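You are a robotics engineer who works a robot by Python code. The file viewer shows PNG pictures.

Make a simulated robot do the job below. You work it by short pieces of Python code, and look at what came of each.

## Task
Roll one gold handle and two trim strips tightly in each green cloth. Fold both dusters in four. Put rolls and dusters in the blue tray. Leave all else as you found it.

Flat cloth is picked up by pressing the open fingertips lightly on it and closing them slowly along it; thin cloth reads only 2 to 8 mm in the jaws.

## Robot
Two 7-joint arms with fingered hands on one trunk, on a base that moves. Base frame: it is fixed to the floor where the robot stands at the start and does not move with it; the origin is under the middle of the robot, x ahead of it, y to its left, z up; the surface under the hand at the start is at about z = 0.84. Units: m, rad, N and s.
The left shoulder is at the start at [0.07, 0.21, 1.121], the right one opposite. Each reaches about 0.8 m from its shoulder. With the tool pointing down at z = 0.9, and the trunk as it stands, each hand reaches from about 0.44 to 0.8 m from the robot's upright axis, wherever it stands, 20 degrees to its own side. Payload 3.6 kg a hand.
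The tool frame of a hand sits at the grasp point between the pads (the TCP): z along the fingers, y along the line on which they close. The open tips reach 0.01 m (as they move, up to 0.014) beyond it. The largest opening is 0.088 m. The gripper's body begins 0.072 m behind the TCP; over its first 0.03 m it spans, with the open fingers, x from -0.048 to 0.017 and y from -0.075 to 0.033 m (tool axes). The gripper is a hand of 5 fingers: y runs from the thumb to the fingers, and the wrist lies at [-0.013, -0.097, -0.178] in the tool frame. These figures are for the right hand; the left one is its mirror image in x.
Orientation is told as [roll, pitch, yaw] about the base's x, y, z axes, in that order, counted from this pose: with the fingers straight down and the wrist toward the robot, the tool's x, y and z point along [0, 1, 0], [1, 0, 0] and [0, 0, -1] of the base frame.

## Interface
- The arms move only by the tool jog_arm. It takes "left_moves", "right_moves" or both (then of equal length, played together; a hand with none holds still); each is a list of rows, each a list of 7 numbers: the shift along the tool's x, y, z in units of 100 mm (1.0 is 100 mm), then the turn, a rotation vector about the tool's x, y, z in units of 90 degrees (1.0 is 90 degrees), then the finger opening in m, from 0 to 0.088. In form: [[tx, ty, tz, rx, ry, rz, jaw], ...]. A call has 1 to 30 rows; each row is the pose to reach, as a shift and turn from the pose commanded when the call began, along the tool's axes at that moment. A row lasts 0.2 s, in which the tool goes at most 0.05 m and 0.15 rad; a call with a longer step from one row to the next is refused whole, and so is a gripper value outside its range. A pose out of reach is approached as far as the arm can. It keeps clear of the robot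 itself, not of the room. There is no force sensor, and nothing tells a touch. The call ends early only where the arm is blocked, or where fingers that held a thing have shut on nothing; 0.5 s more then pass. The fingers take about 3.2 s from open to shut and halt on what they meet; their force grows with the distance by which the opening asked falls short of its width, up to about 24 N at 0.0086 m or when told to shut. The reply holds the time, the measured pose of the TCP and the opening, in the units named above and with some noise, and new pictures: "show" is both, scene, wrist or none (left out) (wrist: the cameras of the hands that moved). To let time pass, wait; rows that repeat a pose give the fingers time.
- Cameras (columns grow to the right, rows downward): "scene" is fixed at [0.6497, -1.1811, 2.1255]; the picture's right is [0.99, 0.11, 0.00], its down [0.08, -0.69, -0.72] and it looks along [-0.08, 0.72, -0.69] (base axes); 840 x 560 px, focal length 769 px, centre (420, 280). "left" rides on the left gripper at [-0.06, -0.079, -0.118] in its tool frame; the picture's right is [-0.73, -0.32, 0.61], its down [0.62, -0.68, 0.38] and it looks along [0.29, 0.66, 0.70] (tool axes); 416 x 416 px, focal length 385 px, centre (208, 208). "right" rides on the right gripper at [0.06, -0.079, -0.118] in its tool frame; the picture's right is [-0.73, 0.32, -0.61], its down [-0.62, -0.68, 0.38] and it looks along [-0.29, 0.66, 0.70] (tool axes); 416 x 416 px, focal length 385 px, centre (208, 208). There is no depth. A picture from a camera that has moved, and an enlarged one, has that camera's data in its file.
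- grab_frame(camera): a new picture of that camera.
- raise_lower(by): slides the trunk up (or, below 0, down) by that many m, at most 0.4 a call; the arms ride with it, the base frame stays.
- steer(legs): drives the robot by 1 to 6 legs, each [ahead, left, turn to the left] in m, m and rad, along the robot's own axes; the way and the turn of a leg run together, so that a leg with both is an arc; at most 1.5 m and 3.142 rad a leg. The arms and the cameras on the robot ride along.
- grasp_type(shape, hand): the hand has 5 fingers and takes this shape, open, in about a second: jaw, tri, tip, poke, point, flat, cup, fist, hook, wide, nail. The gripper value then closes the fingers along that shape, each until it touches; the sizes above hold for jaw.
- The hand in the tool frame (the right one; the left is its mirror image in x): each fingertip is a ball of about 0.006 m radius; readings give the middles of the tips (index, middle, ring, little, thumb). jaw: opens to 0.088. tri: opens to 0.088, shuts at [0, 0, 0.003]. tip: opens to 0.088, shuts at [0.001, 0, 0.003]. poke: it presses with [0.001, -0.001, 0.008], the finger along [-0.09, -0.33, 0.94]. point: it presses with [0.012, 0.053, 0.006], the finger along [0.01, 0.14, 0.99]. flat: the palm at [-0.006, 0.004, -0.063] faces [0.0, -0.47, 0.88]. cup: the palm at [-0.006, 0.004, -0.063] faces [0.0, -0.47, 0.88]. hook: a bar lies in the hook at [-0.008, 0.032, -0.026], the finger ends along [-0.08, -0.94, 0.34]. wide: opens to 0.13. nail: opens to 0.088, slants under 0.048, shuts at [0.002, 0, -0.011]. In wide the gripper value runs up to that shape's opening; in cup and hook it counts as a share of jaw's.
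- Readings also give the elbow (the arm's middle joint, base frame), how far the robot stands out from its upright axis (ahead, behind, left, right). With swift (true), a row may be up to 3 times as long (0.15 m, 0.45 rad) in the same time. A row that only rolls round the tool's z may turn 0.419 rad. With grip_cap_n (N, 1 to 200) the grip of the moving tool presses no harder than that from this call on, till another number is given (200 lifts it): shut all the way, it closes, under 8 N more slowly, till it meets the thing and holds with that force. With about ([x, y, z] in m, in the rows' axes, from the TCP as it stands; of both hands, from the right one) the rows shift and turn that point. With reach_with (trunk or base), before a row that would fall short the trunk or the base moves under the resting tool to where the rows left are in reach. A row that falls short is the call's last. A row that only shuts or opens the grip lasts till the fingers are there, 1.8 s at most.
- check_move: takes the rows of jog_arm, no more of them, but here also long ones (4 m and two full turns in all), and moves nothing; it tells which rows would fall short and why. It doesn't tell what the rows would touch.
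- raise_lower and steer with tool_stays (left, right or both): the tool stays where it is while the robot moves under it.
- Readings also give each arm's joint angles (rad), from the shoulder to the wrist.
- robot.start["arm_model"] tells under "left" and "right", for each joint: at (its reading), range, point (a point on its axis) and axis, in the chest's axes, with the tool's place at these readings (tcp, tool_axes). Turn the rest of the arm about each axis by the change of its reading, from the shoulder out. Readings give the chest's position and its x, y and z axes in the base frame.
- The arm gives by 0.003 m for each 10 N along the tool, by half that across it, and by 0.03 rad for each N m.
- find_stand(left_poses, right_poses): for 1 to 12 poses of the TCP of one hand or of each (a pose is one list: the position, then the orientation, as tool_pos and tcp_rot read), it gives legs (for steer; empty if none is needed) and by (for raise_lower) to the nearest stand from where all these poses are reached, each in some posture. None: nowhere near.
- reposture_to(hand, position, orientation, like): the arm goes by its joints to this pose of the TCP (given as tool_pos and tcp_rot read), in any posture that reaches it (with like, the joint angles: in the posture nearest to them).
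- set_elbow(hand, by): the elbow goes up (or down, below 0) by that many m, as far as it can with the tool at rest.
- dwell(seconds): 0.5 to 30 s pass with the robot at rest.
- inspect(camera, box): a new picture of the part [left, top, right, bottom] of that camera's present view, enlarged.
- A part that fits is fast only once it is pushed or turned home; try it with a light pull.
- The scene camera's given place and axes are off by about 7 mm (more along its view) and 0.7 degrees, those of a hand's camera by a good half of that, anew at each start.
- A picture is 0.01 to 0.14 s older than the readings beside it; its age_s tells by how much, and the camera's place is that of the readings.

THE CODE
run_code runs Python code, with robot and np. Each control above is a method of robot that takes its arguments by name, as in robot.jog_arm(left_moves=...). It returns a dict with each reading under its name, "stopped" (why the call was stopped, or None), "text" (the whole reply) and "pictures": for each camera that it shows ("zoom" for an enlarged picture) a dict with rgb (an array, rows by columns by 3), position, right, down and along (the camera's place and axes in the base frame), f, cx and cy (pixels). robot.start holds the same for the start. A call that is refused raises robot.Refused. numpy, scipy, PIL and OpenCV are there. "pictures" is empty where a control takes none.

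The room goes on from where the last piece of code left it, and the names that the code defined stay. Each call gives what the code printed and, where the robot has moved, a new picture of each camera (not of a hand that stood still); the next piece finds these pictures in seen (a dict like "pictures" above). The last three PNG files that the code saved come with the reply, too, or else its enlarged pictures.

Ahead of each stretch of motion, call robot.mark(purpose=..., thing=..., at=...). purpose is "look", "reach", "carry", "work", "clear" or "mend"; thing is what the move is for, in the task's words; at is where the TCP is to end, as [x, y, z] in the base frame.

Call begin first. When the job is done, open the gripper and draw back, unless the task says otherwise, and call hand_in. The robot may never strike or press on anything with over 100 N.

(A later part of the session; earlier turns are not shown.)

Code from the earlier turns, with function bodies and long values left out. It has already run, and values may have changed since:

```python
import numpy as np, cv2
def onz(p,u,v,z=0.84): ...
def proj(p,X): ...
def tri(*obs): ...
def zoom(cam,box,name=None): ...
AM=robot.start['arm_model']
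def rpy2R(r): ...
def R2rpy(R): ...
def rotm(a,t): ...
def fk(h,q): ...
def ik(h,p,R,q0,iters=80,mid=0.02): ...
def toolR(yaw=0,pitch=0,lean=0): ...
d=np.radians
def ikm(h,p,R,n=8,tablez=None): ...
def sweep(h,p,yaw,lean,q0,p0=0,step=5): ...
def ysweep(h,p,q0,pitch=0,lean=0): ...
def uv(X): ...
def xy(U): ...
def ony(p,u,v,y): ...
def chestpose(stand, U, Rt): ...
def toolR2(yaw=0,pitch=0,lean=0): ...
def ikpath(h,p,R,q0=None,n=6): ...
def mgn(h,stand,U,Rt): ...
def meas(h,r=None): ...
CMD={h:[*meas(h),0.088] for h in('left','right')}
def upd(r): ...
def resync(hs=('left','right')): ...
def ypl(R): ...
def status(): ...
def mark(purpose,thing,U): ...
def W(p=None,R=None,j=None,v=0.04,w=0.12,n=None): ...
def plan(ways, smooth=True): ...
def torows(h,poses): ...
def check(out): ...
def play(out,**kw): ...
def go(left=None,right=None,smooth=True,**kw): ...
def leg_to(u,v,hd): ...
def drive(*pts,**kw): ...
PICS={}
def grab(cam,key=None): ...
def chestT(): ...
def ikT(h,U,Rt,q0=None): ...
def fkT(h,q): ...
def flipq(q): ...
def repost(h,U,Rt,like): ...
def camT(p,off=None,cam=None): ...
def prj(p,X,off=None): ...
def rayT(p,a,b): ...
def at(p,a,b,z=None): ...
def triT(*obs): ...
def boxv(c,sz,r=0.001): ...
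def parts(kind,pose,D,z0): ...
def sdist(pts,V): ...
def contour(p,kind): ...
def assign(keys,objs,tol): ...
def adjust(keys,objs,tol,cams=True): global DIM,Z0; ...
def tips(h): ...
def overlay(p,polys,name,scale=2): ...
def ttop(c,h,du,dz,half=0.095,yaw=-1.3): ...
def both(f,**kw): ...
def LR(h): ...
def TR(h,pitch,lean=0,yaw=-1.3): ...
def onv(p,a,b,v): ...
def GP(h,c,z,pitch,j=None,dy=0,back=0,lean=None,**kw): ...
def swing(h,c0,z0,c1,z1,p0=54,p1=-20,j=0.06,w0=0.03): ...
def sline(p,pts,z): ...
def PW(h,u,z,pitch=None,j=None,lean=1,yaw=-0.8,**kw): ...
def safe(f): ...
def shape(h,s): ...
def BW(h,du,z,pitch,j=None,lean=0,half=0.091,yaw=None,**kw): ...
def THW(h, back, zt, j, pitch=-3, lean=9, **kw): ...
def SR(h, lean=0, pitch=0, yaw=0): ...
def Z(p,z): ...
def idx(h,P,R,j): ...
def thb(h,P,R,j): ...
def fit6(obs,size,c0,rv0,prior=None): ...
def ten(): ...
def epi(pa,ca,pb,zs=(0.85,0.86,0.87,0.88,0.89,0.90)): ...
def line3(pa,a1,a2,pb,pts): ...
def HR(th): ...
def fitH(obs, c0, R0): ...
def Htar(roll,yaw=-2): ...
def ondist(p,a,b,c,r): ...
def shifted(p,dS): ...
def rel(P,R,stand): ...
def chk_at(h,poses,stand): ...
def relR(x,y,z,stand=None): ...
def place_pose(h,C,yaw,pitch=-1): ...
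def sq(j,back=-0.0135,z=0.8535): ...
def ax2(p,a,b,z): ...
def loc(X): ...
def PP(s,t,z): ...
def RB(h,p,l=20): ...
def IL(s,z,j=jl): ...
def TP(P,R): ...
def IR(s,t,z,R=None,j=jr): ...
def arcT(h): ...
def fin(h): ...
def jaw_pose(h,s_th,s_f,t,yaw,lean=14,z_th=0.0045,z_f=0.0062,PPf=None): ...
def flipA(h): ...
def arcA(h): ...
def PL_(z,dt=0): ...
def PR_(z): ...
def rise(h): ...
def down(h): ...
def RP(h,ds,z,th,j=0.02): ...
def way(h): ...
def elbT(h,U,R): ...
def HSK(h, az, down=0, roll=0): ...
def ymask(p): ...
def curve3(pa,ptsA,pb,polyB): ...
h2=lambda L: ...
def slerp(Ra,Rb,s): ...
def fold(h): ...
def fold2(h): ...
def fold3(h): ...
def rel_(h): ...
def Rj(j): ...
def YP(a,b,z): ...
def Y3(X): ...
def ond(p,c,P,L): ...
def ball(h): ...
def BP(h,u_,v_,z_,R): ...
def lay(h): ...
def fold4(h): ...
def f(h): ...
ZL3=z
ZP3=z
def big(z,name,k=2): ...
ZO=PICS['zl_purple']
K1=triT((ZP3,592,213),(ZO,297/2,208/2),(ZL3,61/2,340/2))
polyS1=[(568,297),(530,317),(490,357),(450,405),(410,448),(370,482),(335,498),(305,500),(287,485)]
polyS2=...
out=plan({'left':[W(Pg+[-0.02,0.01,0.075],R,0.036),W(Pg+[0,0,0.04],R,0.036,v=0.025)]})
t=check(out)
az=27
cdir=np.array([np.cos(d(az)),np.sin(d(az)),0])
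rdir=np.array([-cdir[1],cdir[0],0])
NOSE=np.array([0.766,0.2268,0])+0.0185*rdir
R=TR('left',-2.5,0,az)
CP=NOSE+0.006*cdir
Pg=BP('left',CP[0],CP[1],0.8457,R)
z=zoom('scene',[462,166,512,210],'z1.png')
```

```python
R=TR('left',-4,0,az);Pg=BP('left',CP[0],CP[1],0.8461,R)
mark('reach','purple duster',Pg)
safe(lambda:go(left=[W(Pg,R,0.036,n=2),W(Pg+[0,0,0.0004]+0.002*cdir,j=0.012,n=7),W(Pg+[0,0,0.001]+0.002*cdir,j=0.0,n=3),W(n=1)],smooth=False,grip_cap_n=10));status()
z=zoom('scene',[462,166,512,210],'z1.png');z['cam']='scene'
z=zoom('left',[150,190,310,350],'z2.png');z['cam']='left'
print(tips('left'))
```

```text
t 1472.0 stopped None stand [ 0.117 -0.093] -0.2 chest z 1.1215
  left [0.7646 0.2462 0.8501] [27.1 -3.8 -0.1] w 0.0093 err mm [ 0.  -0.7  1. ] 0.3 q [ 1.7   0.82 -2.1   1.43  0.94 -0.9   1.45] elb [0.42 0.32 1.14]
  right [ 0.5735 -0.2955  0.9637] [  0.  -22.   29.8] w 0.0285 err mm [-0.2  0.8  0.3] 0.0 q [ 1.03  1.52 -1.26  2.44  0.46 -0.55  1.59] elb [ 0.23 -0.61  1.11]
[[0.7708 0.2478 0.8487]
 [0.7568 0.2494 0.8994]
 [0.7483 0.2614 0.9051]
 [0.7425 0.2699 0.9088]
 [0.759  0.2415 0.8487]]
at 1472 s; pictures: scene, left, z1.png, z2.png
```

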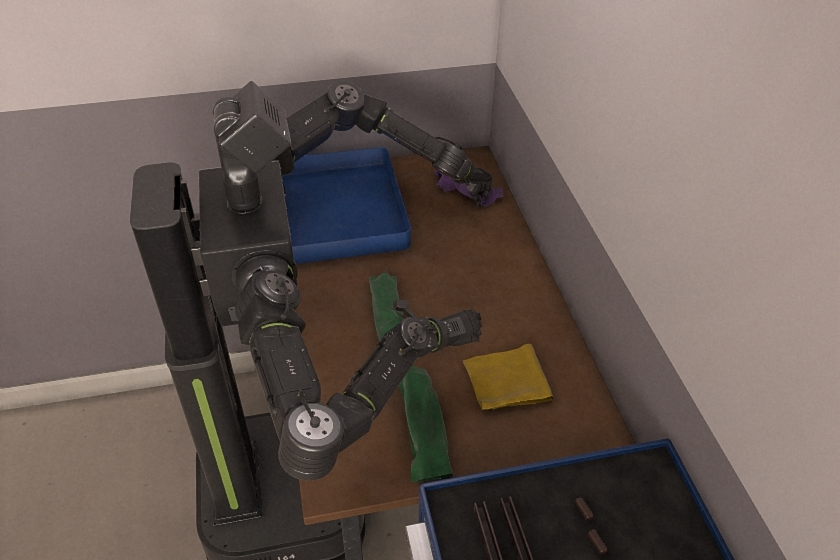

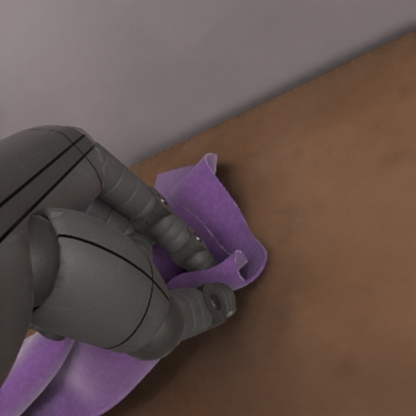

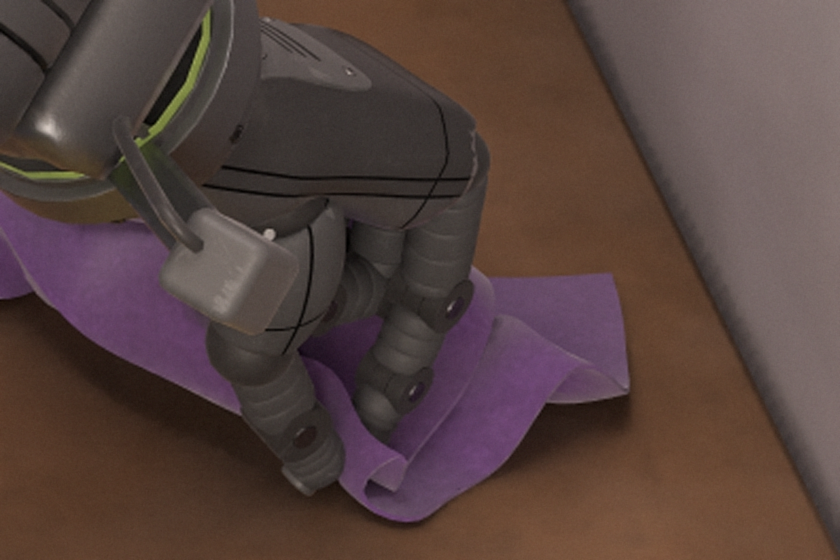

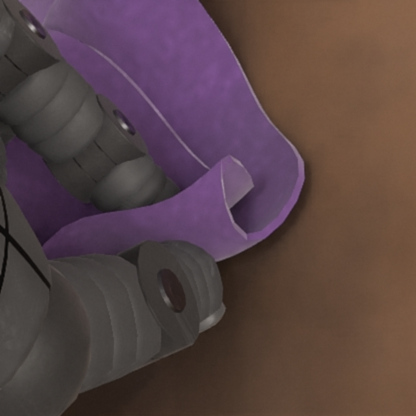

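```python
CMD['left'][2]=0.0
p=CMD['left'][0].copy();R0=CMD['left'][1].copy();Rh=TR('left',-22,52,-10)
PH=np.array([0.64,0.03,1.245])
mark('carry','purple duster',PH)
out=plan({'left':[W(p+[-0.002,0.002,0.03],v=0.012),W((0.74,0.27,0.98),slerp(R0,Rh,0.15),v=0.025),W((0.715,0.26,1.13),slerp(R0,Rh,0.45),v=0.03),W((0.68,0.17,1.225),slerp(R0,Rh,0.75),v=0.03),W(PH,Rh,v=0.025)]})
t=check(out);print(t[:200])
for o in out['left'][::4]+[out['left'][-1]]: print(np.round(o[0],3),elbT('left',o[0],o[1]))
```

```text
every row is in reach
left fingertips at the last pose, as now bent (base frame): [[0.602, 0.231, 1.247], [0.579, 0.273, 1.267], [0.578, 0.286, 1.26], [0.578, 0.295, 1.254], [0.59, 0.23, 1.243]]
[0.764 0.248 0.859] (array([0.406, 0.334, 1.1  ]), np.float64(0.0), np.float64(0.38))
[0.754 0.257 0.919] (array([0.382, 0.356, 1.126]), np.float64(0.0), np.float64(0.37))
[0.736 0.268 1.005] (array([0.343, 0.382, 1.149]), np.float64(0.0), np.float64(0.4))
[0.719 0.262 1.105] (array([0.321, 0.391, 1.166]), np.float64(0.0), np.float64(0.39))
[0.694 0.206 1.187] (array([0.317, 0.391, 1.177]), np.float64(0.0), np.float64(0.41))
[0.667 0.123 1.232] (array([0.324, 0.388, 1.179]), np.float64(0.0), np.float64(0.55))
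[0.64  0.03  1.245] (array([0.345, 0.377, 1.176]), np.float64(0.0), np.float64(0.65))
[0.64  0.03  1.245] (array([0.345, 0.377, 1.176]), np.float64(0.0), np.float64(0.65))
at 1472 s; pictures: scene
```

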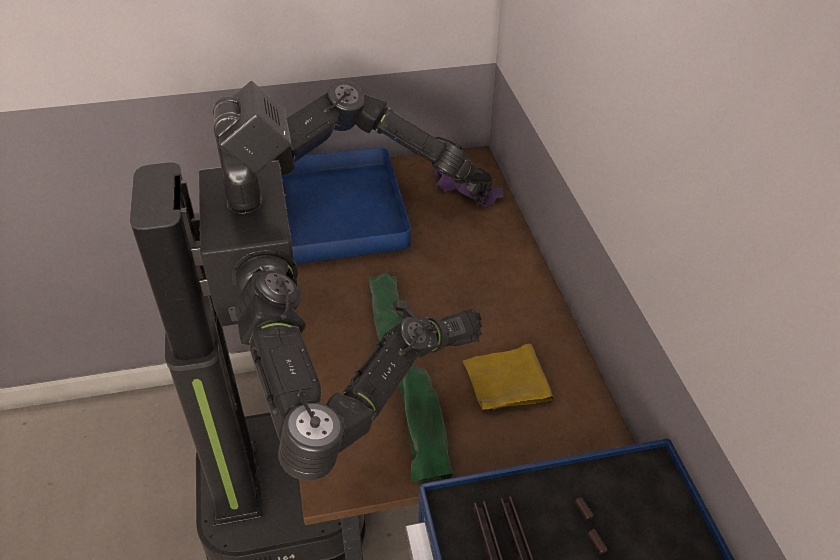

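```python
ok=safe(lambda:play(out,grip_cap_n=10))
upd(robot.dwell(seconds=1.0));status()
z=zoom('scene',[400,120,580,320],'z1.png');z['cam']='scene';ZS=z
```

```text
t 1478.9 stopped None stand [ 0.117 -0.093] -0.2 chest z 1.1207
  left [0.6397 0.0305 1.2449] [-10. -22. -52.] w 0.0084 err mm [-0.3  0.5 -0.1] 0.0 q [ 2.09  1.11 -1.62  1.87  2.03 -0.56  0.74] elb [0.33 0.38 1.2 ]
  right [ 0.5736 -0.2952  0.9637] [  0.  -22.   29.7] w 0.0285 err mm [-0.   1.2  0.3] 0.1 q [ 1.03  1.52 -1.25  2.44  0.46 -0.55  1.58] elb [ 0.23 -0.61  1.11]
at 1479 s; pictures: scene, left, z1.png
```

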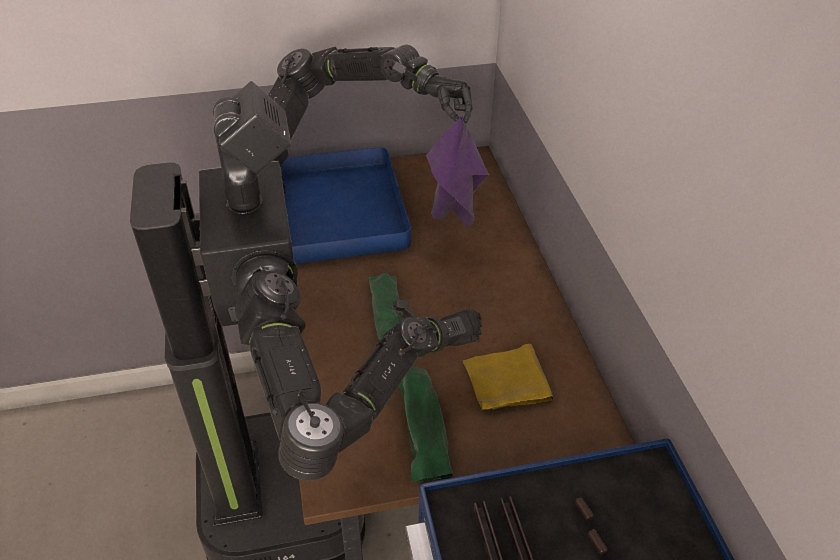

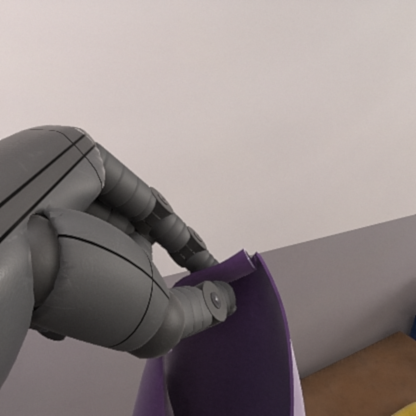

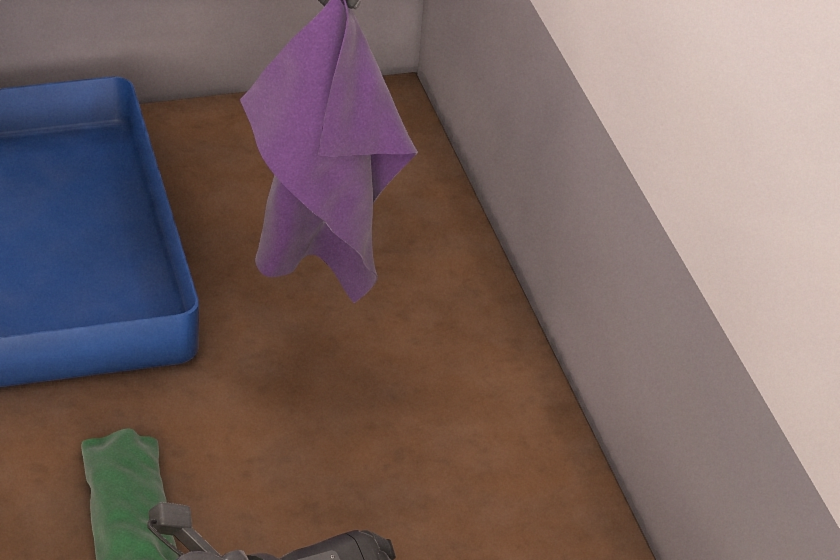

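```python
z=zoom('scene',[400,105,520,185],'z1.png');z['cam']='scene';ZS1=z
z=zoom('scene',[400,160,520,240],'z2.png');z['cam']='scene';ZS2=z
z=zoom('left',[130,216,330,416]);z['cam']='left';big(z,'z3.png');ZL=z
print(uv(ZS1['position']))
```

```text
[ 0.2414 -1.3262  2.1255]
at 1482 s; pictures: z1.png, z2.png, z3.png
```

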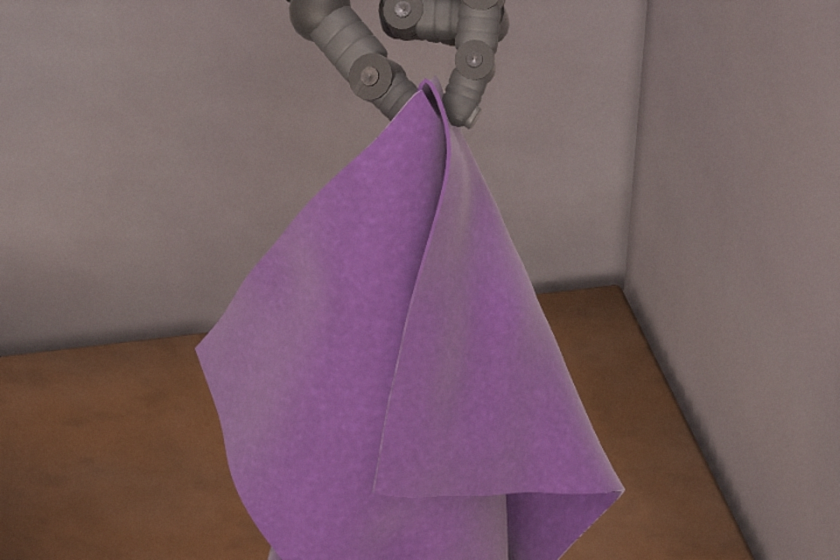

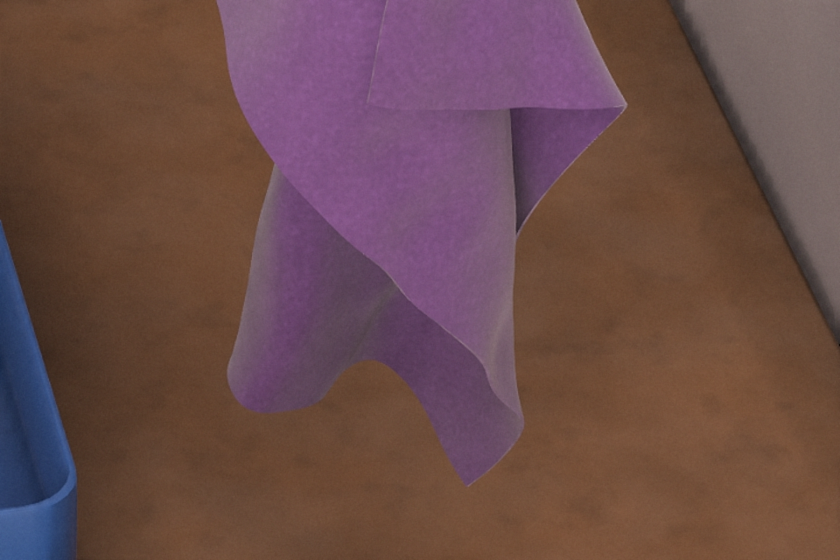

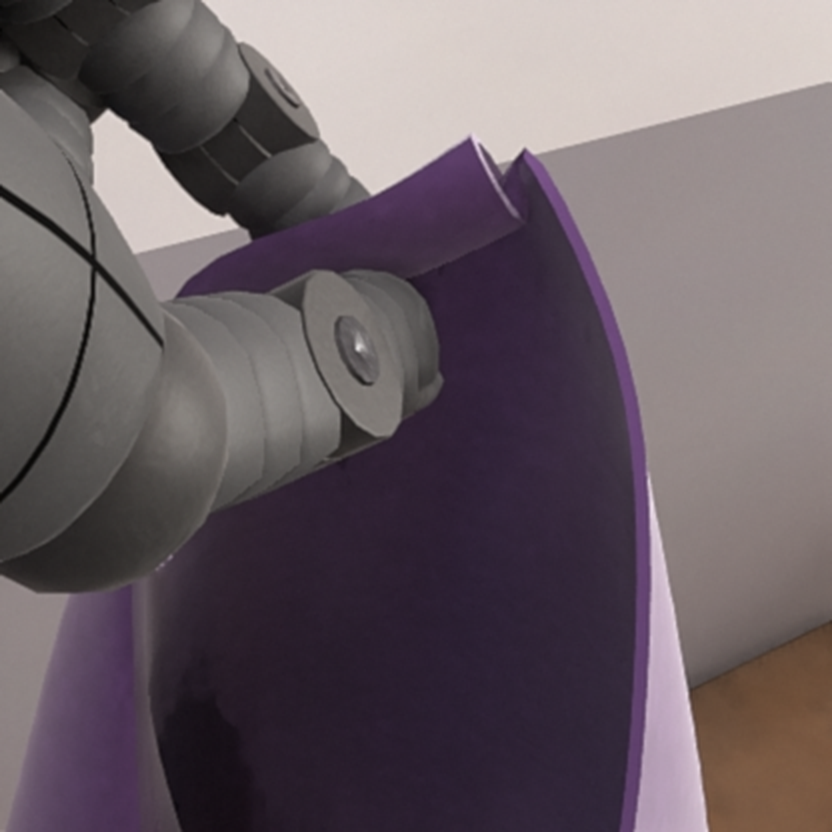

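```python
Mv=triT((ZS1,428,80),(ZL,475/2,135/2));print('M vertex',Mv)
print('hem start near',triT((ZS1,421,90),(ZL,527/2,150/2)))
for nm,p,c,L in (('K1',ZS1,(195,348),0.14),('K2',ZS1,(373,492),0.15),('vert',ZS1,(623,490),0.175),('K4',ZS2,(468,486),0.325)):
    print(nm,ondist(p,*c,Mv[0],L))
print(tips('left')[[0,4]])
```

```text
M vertex (array([0.6336, 0.0217, 1.2627]), [0.0022, 0.0022])
hem start near (array([0.6305, 0.0182, 1.2618]), [0.0022, 0.0022])
K1 [array([ 0.5394, -0.0813,  1.2516]), array([0.5753, 0.0692, 1.1446])]
K2 [array([ 0.5851, -0.1124,  1.2162]), array([0.6235, 0.0235, 1.113 ])]
vert [array([ 0.6476, -0.1504,  1.2343]), array([0.7063, 0.0199, 1.1035])]
K4 [array([ 0.564 , -0.2938,  1.2271]), array([0.6656, 0.0327, 0.9394])]
[[0.6449 0.0273 1.2472]
 [0.6337 0.0298 1.2433]]
at 1482 s; pictures: none, as the robot has not moved
```

```python
PL=CMD['left'][0].copy();RL=CMD['left'][1].copy()
K1=np.array([0.5753,0.0692,1.1446])
for dy in (40,55,70):
    Pn=np.array([0.65,-0.03,1.27]);Rn=rotm([0,0,1],d(dy))@RL
    Kn=Pn+rotm([0,0,1],d(dy))@(K1-PL)
    print(dy,'left',elbT('left',Pn,Rn),Kn.round(3),'cam',(Pn+Rn@[-0.06,-0.079,-0.118]).round(3))
    for azr in (dy-26,dy-10):
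        Rr=HSK('right',azr,10);print('   right az',azr,elbT('right',Kn-Rr[:,2]*0.06,Rr),elbT('right',Kn+Rr[:,2]*0.02,Rr),'cam',(Kn+Rr[:,2]*0.02+Rr@[0.06,-0.079,-0.118]).round(3))
```

```text
40 left (array([0.377, 0.308, 1.272]), np.float64(0.0), np.float64(0.21)) [ 0.575 -0.042  1.17 ] cam [ 0.52  -0.041  1.352]
   right az 14 (array([ 0.25 , -0.166,  0.852]), np.float64(0.1507), np.float64(0.02)) (array([ 0.326, -0.17 ,  0.88 ]), np.float64(0.1279), np.float64(0.02)) cam [0.473 0.014 1.246]
   right az 30 (array([ 0.443, -0.337,  1.289]), np.float64(0.3468), np.float64(0.02)) (array([ 0.33 , -0.17 ,  0.882]), np.float64(0.0868), np.float64(0.02)) cam [ 0.461 -0.016  1.246]
55 left (array([0.351, 0.258, 1.341]), np.float64(0.0001), np.float64(0.08)) [ 0.581 -0.061  1.17 ] cam [ 0.527 -0.074  1.352]
   right az 29 (array([ 0.439, -0.355,  1.291]), np.float64(0.3298), np.float64(0.02)) (array([ 0.333, -0.171,  0.883]), np.float64(0.08), np.float64(0.02)) cam [ 0.467 -0.033  1.246]
   right az 45 (array([ 0.445, -0.44 ,  1.219]), np.float64(0.15), np.float64(0.02)) (array([ 0.477, -0.393,  1.172]), np.float64(0.1725), np.float64(0.02)) cam [ 0.464 -0.066  1.246]
70 left (array([0.319, 0.183, 1.392]), np.float64(0.0001), np.float64(0.02)) [ 0.591 -0.077  1.17 ] cam [ 0.542 -0.104  1.352]
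   right az 44 (array([ 0.437, -0.458,  1.213]), np.float64(0.1335), np.float64(0.02)) (array([ 0.472, -0.409,  1.169]), np.float64(0.1568), np.float64(0.02)) cam [ 0.474 -0.08   1.246]
   right az 60 (array([ 0.412, -0.513,  1.111]), np.float64(0.032), np.float64(0.02)) (array([ 0.462, -0.436,  1.078]), np.float64(0.0269), np.float64(0.02)) cam [ 0.48  -0.112  1.246]
at 1482 s; pictures: none, as the robot has not moved
```

```python
for h in('left','right'): print([j['range'] for j in robot.start['arm_model'][h]['joints']] if 'joints' in robot.start['arm_model'][h] else robot.start['arm_model'][h].keys())
for P in ((0.60,-0.06,1.15),(0.66,-0.10,1.15)):
  for azr in (15,30,45,60,75):
    for dn in (10,30):
        Rr=HSK('right',azr,dn);P=np.array(P)
        t=check(plan({'right':[W(P-Rr[:,2]*0.07,Rr),W(P+Rr[:,2]*0.02,Rr)]}))
        print(P,azr,dn,t[:150].replace('\n',' '))
```

```text
dict_keys(['at', 'range', 'point', 'axis', 'slides', 'tcp', 'tool_axes'])
dict_keys(['at', 'range', 'point', 'axis', 'slides', 'tcp', 'tool_axes'])
[ 0.6  -0.06  1.15] 15 10 right hand would fall short: row 2, 3, 4, 5, 6, 7, 8, 9, 10, 11, 12, 13, 14, 15 (row 2: joint 4 at its end (1 is at the shoulder); short by 0.025 m an
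[ 0.6  -0.06  1.15] 15 30 right hand would fall short: row 2, 3, 4, 5, 6, 7, 8, 9, 10, 11, 12, 13, 14, 15 (row 2: joint 4 at its end (1 is at the shoulder); short by 0.027 m an
[ 0.6  -0.06  1.15] 30 10 right hand would fall short: row 2, 3, 4, 5, 6, 7, 8, 9, 10, 11, 12, 13, 14 (row 2: joint 4 at its end (1 is at the shoulder); short by 0.022 m and 0.
[ 0.6  -0.06  1.15] 30 30 right hand would fall short: row 2, 3, 4, 5, 6, 7, 8, 9, 10, 11, 12, 13 (row 2: joint 4 at its end (1 is at the shoulder); short by 0.031 m and 0.122 
[ 0.6  -0.06  1.15] 45 10 right hand would fall short: row 2, 3, 4, 5, 6, 7, 8, 9, 10, 11, 12, 13 (row 2: joint 4 at its end (1 is at the shoulder); short by 0.014 m and 0.052 
[ 0.6  -0.06  1.15] 45 30 right hand would fall short: row 2, 3, 4, 5, 6, 7, 8, 9, 10, 11 (row 2: joint 4 at its end (1 is at the shoulder); short by 0.034 m and 0.105 rad; ano
[ 0.6  -0.06  1.15] 60 10 right hand would fall short: row 3, 4, 5, 6, 7, 8, 9, 10, 11 (row 3: joint 4 at its end (1 is at the shoulder); short by 0.02 m and 0.07 rad; another 
[ 0.6  -0.06  1.15] 60 30 right hand would fall short: row 2, 3, 4, 5, 6 (row 2: joint 4 at its end (1 is at the shoulder); short by 0.008 m and 0.017 rad; another posture of t
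[ 0.6  -0.06  1.15] 75 10 every row is in reach right fingertips at the last pose, as now bent (base frame): [[0.607, 0.158, 1.146], [0.586, 0.114, 1.146], [0.583, 0.105, 1.134
[ 0.6  -0.06  1.15] 75 30 every row is in reach right fingertips at the last pose, as now bent (base frame): [[0.607, 0.155, 1.138], [0.586, 0.114, 1.153], [0.584, 0.101, 1.145
[ 0.66 -0.1   1.15] 15 10 right hand would fall short: row 2, 3, 4, 5, 6, 7, 8, 9, 10, 11, 12, 13, 14, 15 (row 2: joint 4 at its end (1 is at the shoulder); short by 0.012 m an
[ 0.66 -0.1   1.15] 15 30 right hand would fall short: row 2, 3, 4, 5, 6, 7, 8, 9, 10, 11, 12, 13, 14, 15 (row 2: joint 4 at its end (1 is at the shoulder); short by 0.015 m an
[ 0.66 -0.1   1.15] 30 10 right hand would fall short: row 2, 3, 4, 5, 6, 7, 8, 9, 10, 11, 12, 13, 14 (row 2: joint 4 at its end (1 is at the shoulder); short by 0.005 m and 0.
[ 0.66 -0.1   1.15] 30 30 right hand would fall short: row 2, 3, 4, 5, 6, 7, 8, 9, 10, 11, 12, 13 (row 2: joint 4 at its end (1 is at the shoulder); short by 0.01 m and 0.035 r
[ 0.66 -0.1   1.15] 45 10 right hand would fall short: row 4, 5, 6, 7, 8, 9, 10, 11, 12, 13 (row 4: joint 4 at its end (1 is at the shoulder); short by 0.025 m and 0.105 rad; a
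[ 0.66 -0.1   1.15] 45 30 every row is in reach right fingertips at the last pose, as now bent (base frame): [[0.685, 0.124, 1.139], [0.645, 0.099, 1.153], [0.637, 0.088, 1.145
[ 0.66 -0.1   1.15] 60 10 every row is in reach right fingertips at the last pose, as now bent (base frame): [[0.682, 0.133, 1.146], [0.65, 0.096, 1.146], [0.645, 0.088, 1.134]
[ 0.66 -0.1   1.15] 60 30 every row is in reach right fingertips at the last pose, as now bent (base frame): [[0.682, 0.131, 1.139], [0.65, 0.096, 1.153], [0.645, 0.084, 1.145]
[ 0.66 -0.1   1.15] 75 10 every row is in reach right fingertips at the last pose, as now bent (base frame): [[0.677, 0.139, 1.146], [0.655, 0.095, 1.146], [0.653, 0.086, 1.134
[ 0.66 -0.1   1.15] 75 30 every row is in reach right fingertips at the last pose, as now bent (base frame): [[0.677, 0.136, 1.139], [0.655, 0.095, 1.153], [0.653, 0.082, 1.145
at 1482 s; pictures: scene
```

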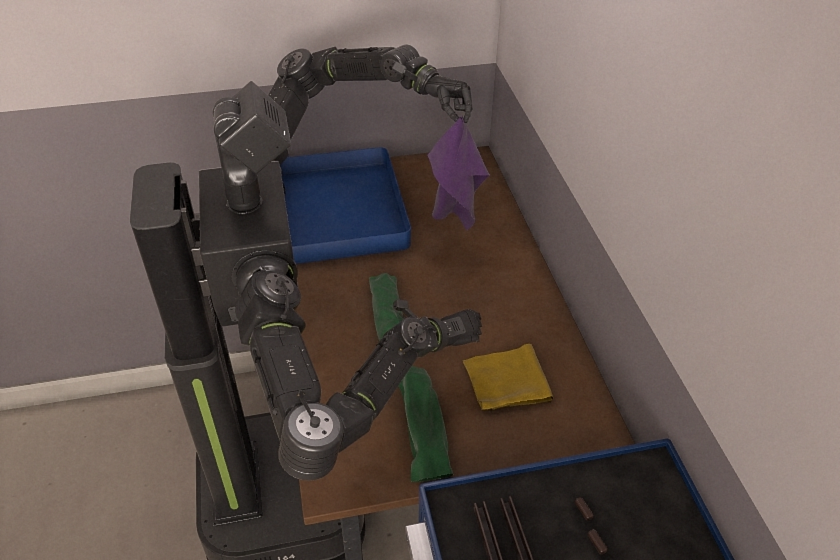

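```python
dy=50;Pn=np.array([0.715,-0.02,1.25]);Rn=rotm([0,0,1],d(dy))@TR('left',-22,45,-10)
Rr=HSK('right',62,15);Pr=np.array([0.605,-0.135,1.145])
print(elbT('left',Pn,Rn),elbT('right',Pr,Rr))
Rr0=CMD['right'][1]
out=plan({'left':[W((PL+Pn)/2,slerp(RL,Rn,0.5),v=0.015,w=0.08),W(Pn,Rn,v=0.015,w=0.08)],'right':[W((0.62,-0.24,1.06),slerp(Rr0,Rr,0.5),0.036),W(Pr,Rr,0.04)]})
t=check(out);print(t[:200],len(out['left']))
if t.startswith('every row'):
    mark('reach','purple duster',Pr)
    safe(lambda:play(out,grip_cap_n=10));upd(robot.dwell(seconds=1.0));status()
    z=zoom('scene',[430,115,580,245],'z1.png');z['cam']='scene';ZS=z
    pr=grab('right');big(pr,'z2.png')
```

```text
(array([0.392, 0.257, 1.305]), np.float64(0.0), np.float64(0.16)) (array([ 0.407, -0.51 ,  1.061]), np.float64(0.0001), np.float64(0.08))
every row is in reach
left fingertips at the last pose, as now bent (base frame): [[0.688, 0.212, 1.252], [0.643, 0.218, 1.277], [0.631, 0.226, 1.271], [0.623, 0.231, 1.267], [0.682, 0.203, 1.248]]
ri 12
t 1486.5 stopped None stand [ 0.117 -0.093] -0.2 chest z 1.1209
  left [ 0.7149 -0.0191  1.2497] [ 39.9 -22.  -45.2] w 0.0081 err mm [-0.1  0.9 -0.3] 0.3 q [ 2.36  0.56 -1.88  1.84  0.98 -1.24  2.25] elb [0.39 0.26 1.31]
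  right [ 0.6048 -0.1342  1.1455] [-28.    0.2  74.9] w 0.0394 err mm [-0.2  0.8  0.5] 0.2 q [ 1.25  0.82 -0.97  2.44  0.5  -1.29  2.49] elb [ 0.41 -0.51  1.06]
at 1487 s; pictures: scene, right, left, z1.png, z2.png
```

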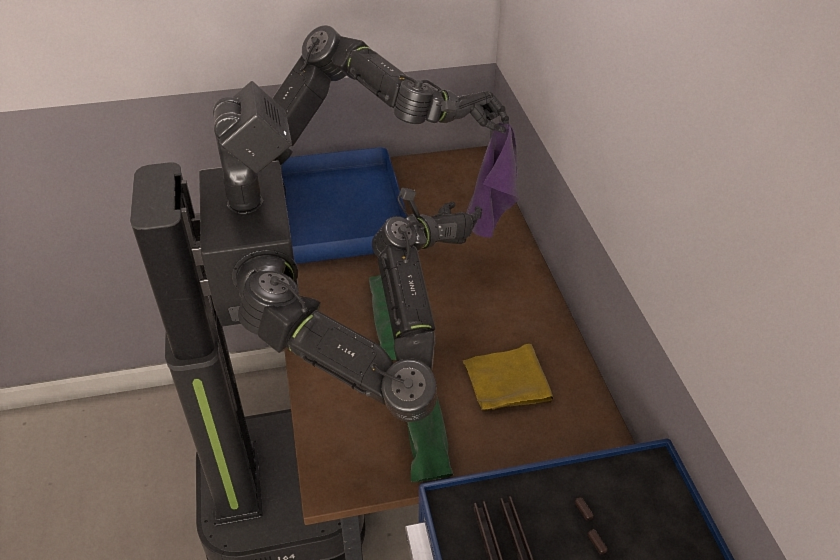

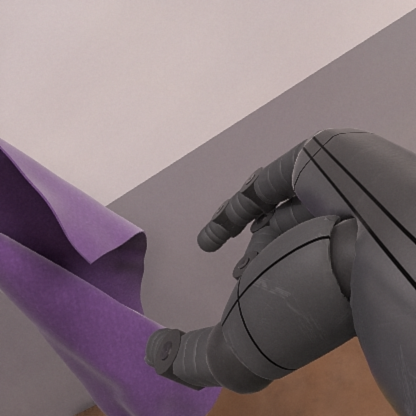

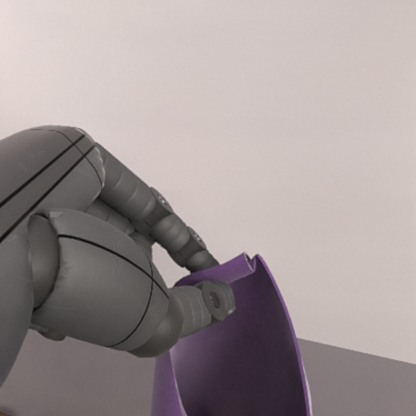

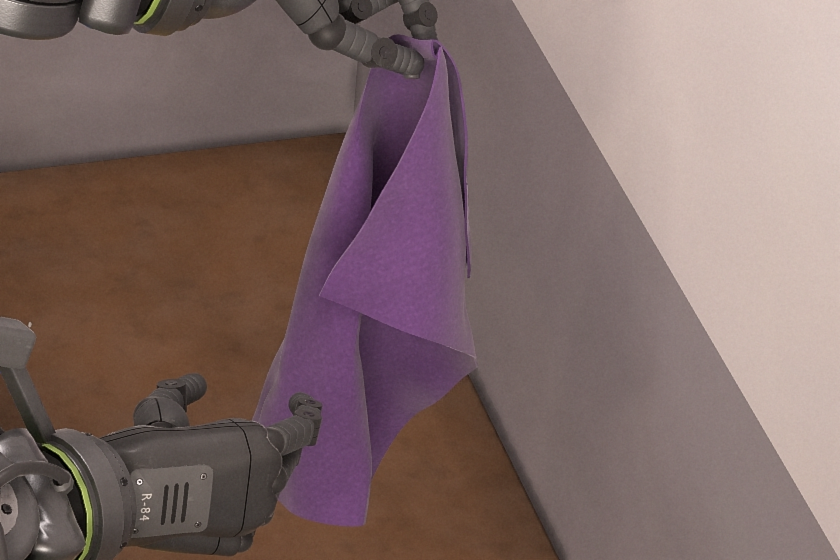

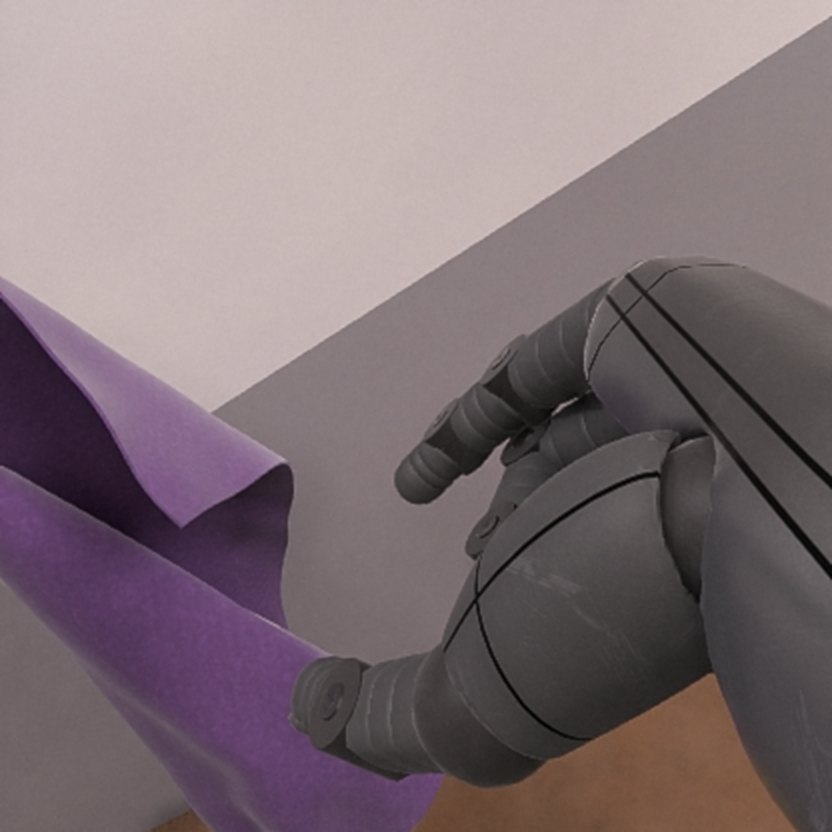

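```python
K1=triT((ZS,319,294),(pr,183/2,527/2));print('K1',K1)
print('vertex',triT((ZS,476,358),(pr,288/2,464/2)))
print('upper',curve3(pr,h2([(155,503),(125,455),(100,405),(50,345),(2,293)]),ZS,[(319,294),(333,268),(355,238),(380,195),(402,152),(422,112),(433,80),(438,48)]))
print('lower',curve3(pr,h2([(210,508),(240,490),(265,470)]),ZS,[(319,294),(360,313),(410,335),(476,358)]))
Mv=triT((ZS,437,44),(seen['left'],246,253));print(Mv,np.linalg.norm(Mv[0]-K1[0]))
print('K2',ondist(ZS,469,278,Mv[0],0.15))
```

```text
K1 (array([ 0.6608, -0.0696,  1.1504]), [0.0021, 0.0021])
vertex (array([ 0.7463, -0.0692,  1.1032]), [0.0036, 0.0036])
upper [[[0.663, -0.069, 1.1584]], [[0.6696, -0.0691, 1.1722]], [[0.6766, -0.0705, 1.1855]], [[0.6883, -0.0658, 1.2038]], [[0.6982, -0.0609, 1.2208]]]
lower [[[0.6786, -0.0701, 1.1407]], [[0.6918, -0.0742, 1.1342]], [[0.7024, -0.08, 1.1305]]]
Traceback (most recent call last):
  File "code471", line 5, in <module>
    Mv=triT((ZS,437,44),(seen['left'],246,253));print(Mv,np.linalg.norm(Mv[0]-K1[0]))
  File "code18", line 17, in triT
    A=np.zeros((3,3));b=np.zeros(3);rs=[rayT(*o) for o in obs]
                                        ~~~~^^^^
  File "code18", line 12, in rayT
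    o,A=camT(p);dd=A@np.array([(a-p['cx'])/p['f'],(b-p['cy'])/p['f'],1]);return o,dd/np.linalg.norm(dd)
        ~~~~^^^
  File "code18", line 4, in camT
    off=OFF[cam or p['cam']] if off is None else off
                   ~^^^^^^^
KeyError: 'cam'
at 1487 s; pictures: none, as the robot has not moved
```

```python
print(AM['right']['range'])
K1=K1[0];e1=np.array([0.41,0,0.91]);e2=np.array([0.88,-0.13,-0.46])
Q=K1+0.018*(e1+e2);print(Q)
for azr in (35,42,50):
  for dn in (10,20,30):
    Rr=HSK('right',azr,dn)
    t=check(plan({'right':[W(TP(Q,Rr)+[-0.035,-0.012,0],Rr,0.05),W(TP(Q,Rr),Rr)]}))
    print(azr,dn,t[:130].replace('\n',' '),elbT('right',TP(Q,Rr),Rr))
pl=grab('left')
Mv=triT((ZS,437,44),(pl,246,253));print(Mv,np.linalg.norm(Mv[0]-K1))
```

```text
[[-1.15192, 2.96706], [-0.40143, 2.56563], [-2.56563, 2.56563], [0.03491, 2.51327], [-2.86234, 2.86234], [-1.41372, 1.41372], [-3.00197, 3.00197]]
[ 0.6841 -0.0719  1.1585]
35 10 right hand would fall short: row 2, 3, 4, 5 (row 2: joint 6, 7 at its end (1 is at the shoulder); short by 0.006 m and 0.052 rad;  (array([ 0.442, -0.281,  0.948]), np.float64(0.1111), np.float64(0.02))
35 20 right hand would fall short: row 2, 3, 4, 5 (row 2: joint 6, 7 at its end (1 is at the shoulder); short by 0.003 m and 0.035 rad;  (array([ 0.46 , -0.385,  1.24 ]), np.float64(0.0873), np.float64(0.02))
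35 30 right hand would fall short: row 4, 5, 6 (row 4: joint 6, 7 at its end (1 is at the shoulder); short by 0.014 m and 0.122 rad; ano (array([ 0.43 , -0.365,  1.301]), np.float64(0.0229), np.float64(0.02))
42 10 right hand would fall short: row 2, 3, 4 (row 2: joint 6, 7 at its end (1 is at the shoulder); short by 0.007 m and 0.052 rad; ano (array([ 0.449, -0.314,  0.958]), np.float64(0.08), np.float64(0.02))
42 20 right hand would fall short: row 3, 4 (row 3: joint 6, 7 at its end (1 is at the shoulder); short by 0.024 m and 0.122 rad; anothe (array([ 0.46 , -0.408,  1.222]), np.float64(0.0342), np.float64(0.02))
42 30 every row is in reach right fingertips at the last pose, as now bent (base frame): [[0.694, 0.137, 1.159], [0.649, 0.116, 1.174],  (array([ 0.441, -0.394,  1.272]), np.float64(0.0001), np.float64(0.02))
50 10 every row is in reach right fingertips at the last pose, as now bent (base frame): [[0.695, 0.14, 1.159], [0.653, 0.111, 1.159], [ (array([ 0.464, -0.389,  1.014]), np.float64(0.0276), np.float64(0.02))
50 20 every row is in reach right fingertips at the last pose, as now bent (base frame): [[0.695, 0.14, 1.159], [0.653, 0.112, 1.166], [ (array([ 0.465, -0.431,  1.163]), np.float64(0.0047), np.float64(0.02))
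50 30 every row is in reach right fingertips at the last pose, as now bent (base frame): [[0.695, 0.14, 1.159], [0.653, 0.113, 1.173], [ (array([ 0.45 , -0.422,  1.232]), np.float64(0.0001), np.float64(0.08))
(array([ 0.723 , -0.0315,  1.2623]), [0.0017, 0.0017]) 0.13359336188621176
at 1488 s; pictures: scene
```

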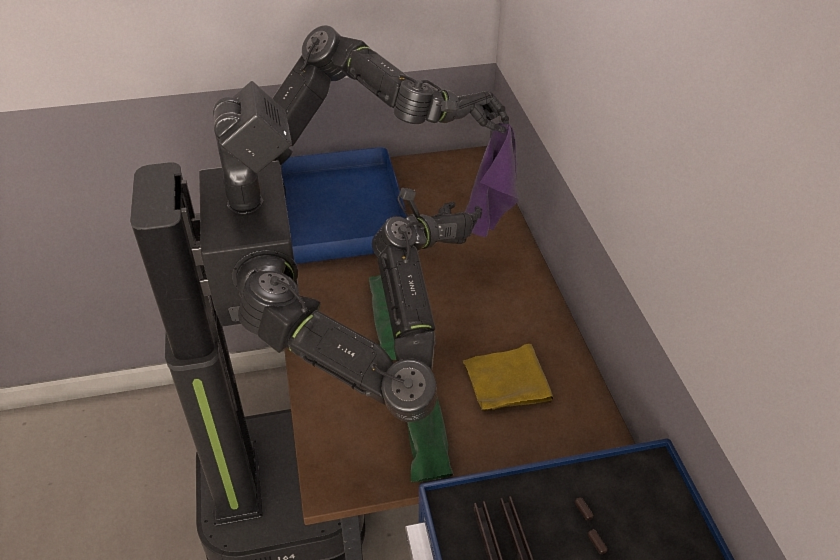

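```python
def parts(h,P,R):
    s=1 if h=='right' else -1
    return {'cam':P+R@[0.06*s,-0.079,-0.118],'wrist':P+R@[-0.013*s,-0.097,-0.178],'palm':P+R@[-0.015*s,-0.02,-0.09],'mid':P+R@[-0.013*s,-0.06,-0.135],'tcp':np.array(P)}
def clear2(PL_,RL_,PR_,RR_):
    a=parts('left',PL_,RL_);b=parts('right',PR_,RR_)
    return sorted((round(float(np.linalg.norm(a[i]-b[k])),3),i,k) for i in a for k in b)[:4]
Rr=HSK('right',50,22)
print(clear2(*CMD['left'][:2],TP(Q,Rr),Rr))
print({k:v.round(3) for k,v in parts('left',*CMD['left'][:2]).items()})
print({k:v.round(3) for k,v in parts('right',TP(Q,Rr),Rr).items()})
pre=TP(Q,Rr)+[-0.036,-0.004,0]
out=plan({'right':[W(pre,Rr,0.052,v=0.025,w=0.08)]});t=check(out);print(t[:300])
print('thumb',pre+Rr@[0,-0.032,0.003],'index',pre+Rr@[0,0.032,0.003])
```

```text
[(0.087, 'cam', 'cam'), (0.106, 'mid', 'cam'), (0.11, 'tcp', 'tcp'), (0.115, 'wrist', 'cam')]
{'cam': array([ 0.596, -0.066,  1.337]), 'wrist': array([ 0.526, -0.002,  1.322]), 'palm': array([0.638, 0.012, 1.292]), 'mid': array([0.58 , 0.004, 1.308]), 'tcp': array([ 0.715, -0.02 ,  1.25 ])}
{'cam': array([ 0.566, -0.09 ,  1.259]), 'wrist': array([ 0.499, -0.142,  1.214]), 'palm': array([ 0.61 , -0.129,  1.179]), 'mid': array([ 0.553, -0.135,  1.198]), 'tcp': array([ 0.682, -0.074,  1.16 ])}
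every row is in reach
right fingertips at the last pose, as now bent (base frame): [[0.662, 0.125, 1.159], [0.62, 0.097, 1.168], [0.613, 0.087, 1.157], [0.609, 0.079, 1.151], [0.614, 0.143, 1.159]]
thumb [ 0.6235 -0.0553  1.1585] index [ 0.6726 -0.0965  1.1585]
at 1488 s; pictures: scene
```

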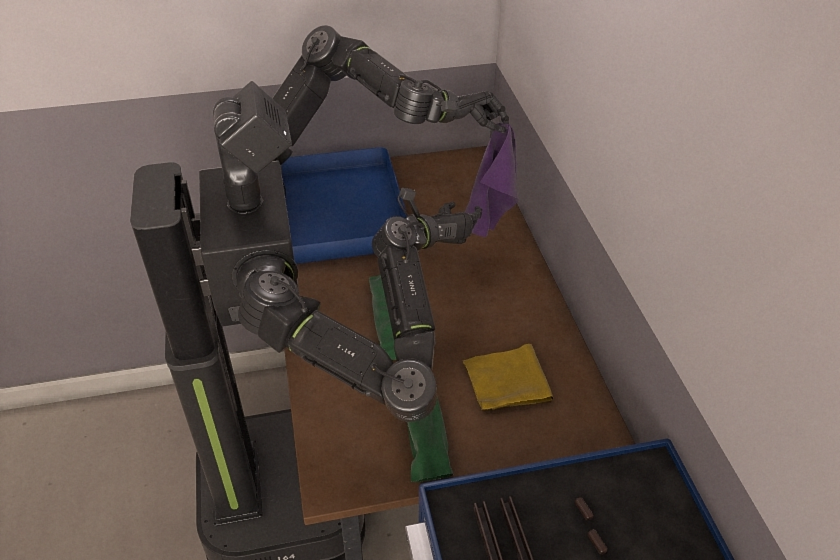

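```python
mark('reach','purple duster',TP(Q,Rr))
safe(lambda:play(out));status()
z=zoom('scene',[460,150,550,210],'z1.png');z['cam']='scene';ZS=z
z=zoom('right',[40,170,270,400]);z['cam']='right';ZR=z;big(z,'z2.png')
```

```text
t 1489.8 stopped None stand [ 0.117 -0.093] -0.2 chest z 1.1217
  left [ 0.7149 -0.0187  1.2497] [ 39.9 -22.  -45.2] w 0.0081 err mm [-0.1  1.3 -0.3] 0.3 q [ 2.36  0.56 -1.88  1.85  0.98 -1.24  2.25] elb [0.39 0.26 1.31]
  right [ 0.6459 -0.077   1.1594] [-40.1  -0.1  68.1] w 0.0518 err mm [-0.3  1.  -0.2] 0.2 q [ 1.96  0.54 -1.63  2.18  0.65 -1.42  2.93] elb [ 0.45 -0.44  1.23]
at 1490 s; pictures: scene, right, z1.png, z2.png
```

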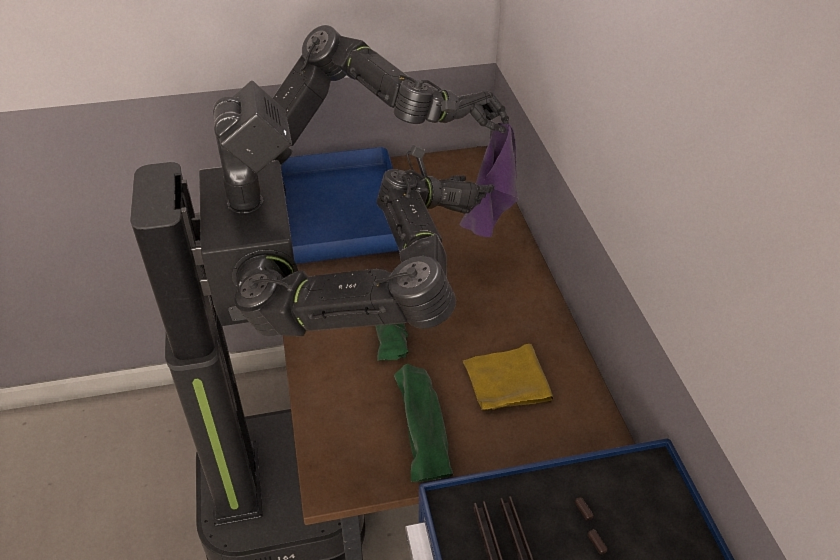

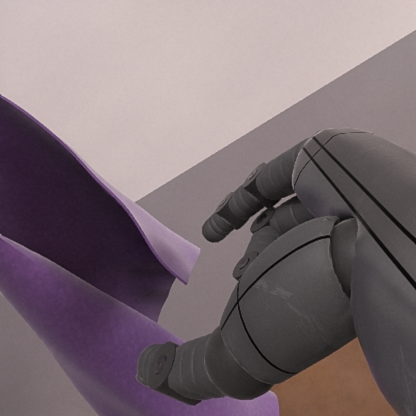

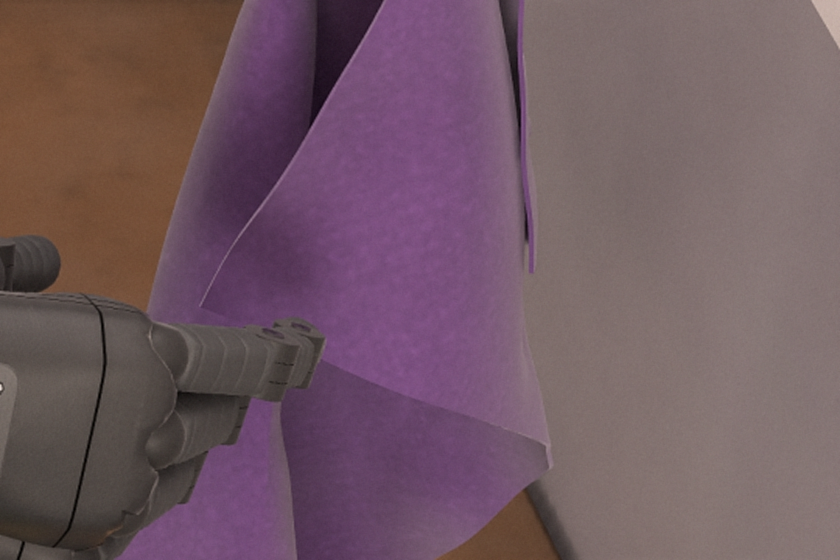

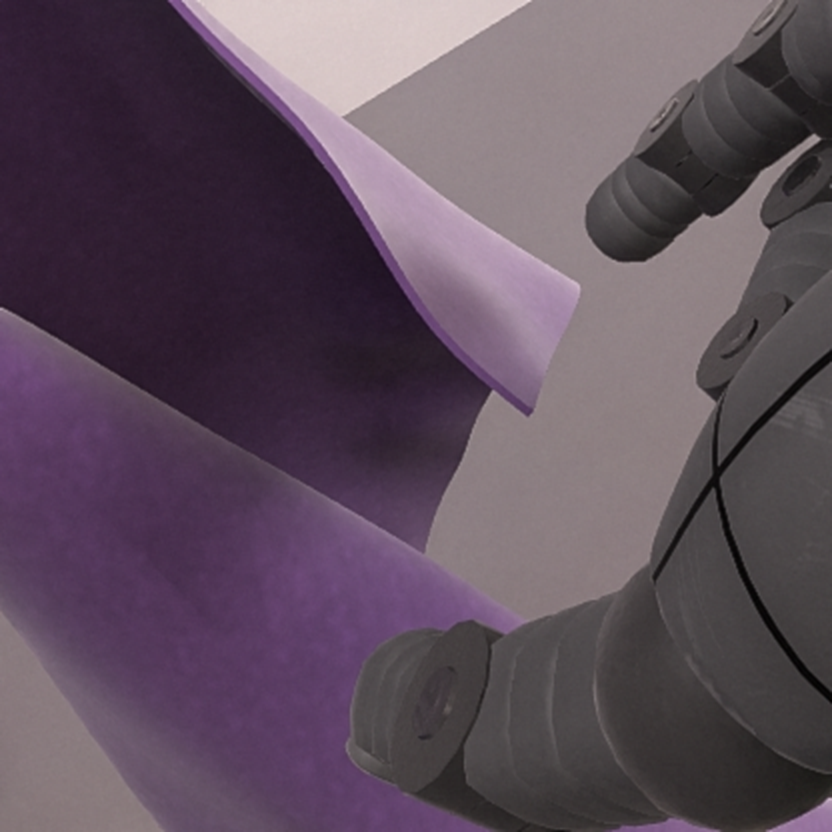

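```python
K1b=triT((ZS,200,305),(ZR,531/2,414/2));print('K1',K1b)
up=curve3(ZR,h2([(470,372),(415,300),(365,215)]),ZS,[(200,305),(215,273),(235,240),(270,197),(300,145),(340,70),(383,0)]);print(up)
print(line3(ZR,(531/2,414/2),(580/2,290/2),ZS,[(240,322),(340,367)]))
print('thumb scene check',triT((ZS,38,263),(ZR,395/2,700/2)),tips('right')[4])
```

```text
K1 (array([ 0.6585, -0.071 ,  1.1533]), [0.0022, 0.0022])
[[[0.662, -0.0683, 1.1582]], [[0.6668, -0.0674, 1.1678]], [[0.673, -0.0677, 1.1776]]]
[array([ 0.6627, -0.0905,  1.1646]), array([ 0.6874, -0.0905,  1.148 ])]
thumb scene check (array([ 0.6267, -0.0496,  1.1565]), [0.0006, 0.0006]) [ 0.6239 -0.0538  1.1577]
at 1490 s; pictures: none, as the robot has not moved
```

```python
Q=np.array([0.681,-0.072,1.159])
mark('reach','purple duster',TP(Q,Rr))
safe(lambda:go(right=[W(TP(Q,Rr),Rr,0.042,v=0.012),W(j=0.012,n=6),W(j=0.0,n=3),W(n=1)],smooth=False,grip_cap_n=10));status()
z=zoom('scene',[460,150,550,210],'z1.png');z['cam']='scene';ZS=z
z=zoom('right',[110,190,290,370]);z['cam']='right';ZR=z;big(z,'z2.png')
```

```text
t 1494.4 stopped None stand [ 0.117 -0.093] -0.2 chest z 1.1217
  left [ 0.7149 -0.0187  1.2497] [ 39.9 -22.  -45.2] w 0.0081 err mm [-0.1  1.3 -0.3] 0.3 q [ 2.36  0.56 -1.88  1.85  0.98 -1.24  2.25] elb [0.39 0.26 1.31]
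  right [ 0.6791 -0.0734  1.1603] [-40.1  -0.1  68.1] w 0.009 err mm [-0.1  0.8  0.2] 0.2 q [ 1.92  0.52 -1.63  2.06  0.62 -1.34  2.87] elb [ 0.45 -0.43  1.22]
at 1494 s; pictures: scene, right, z1.png, z2.png
```

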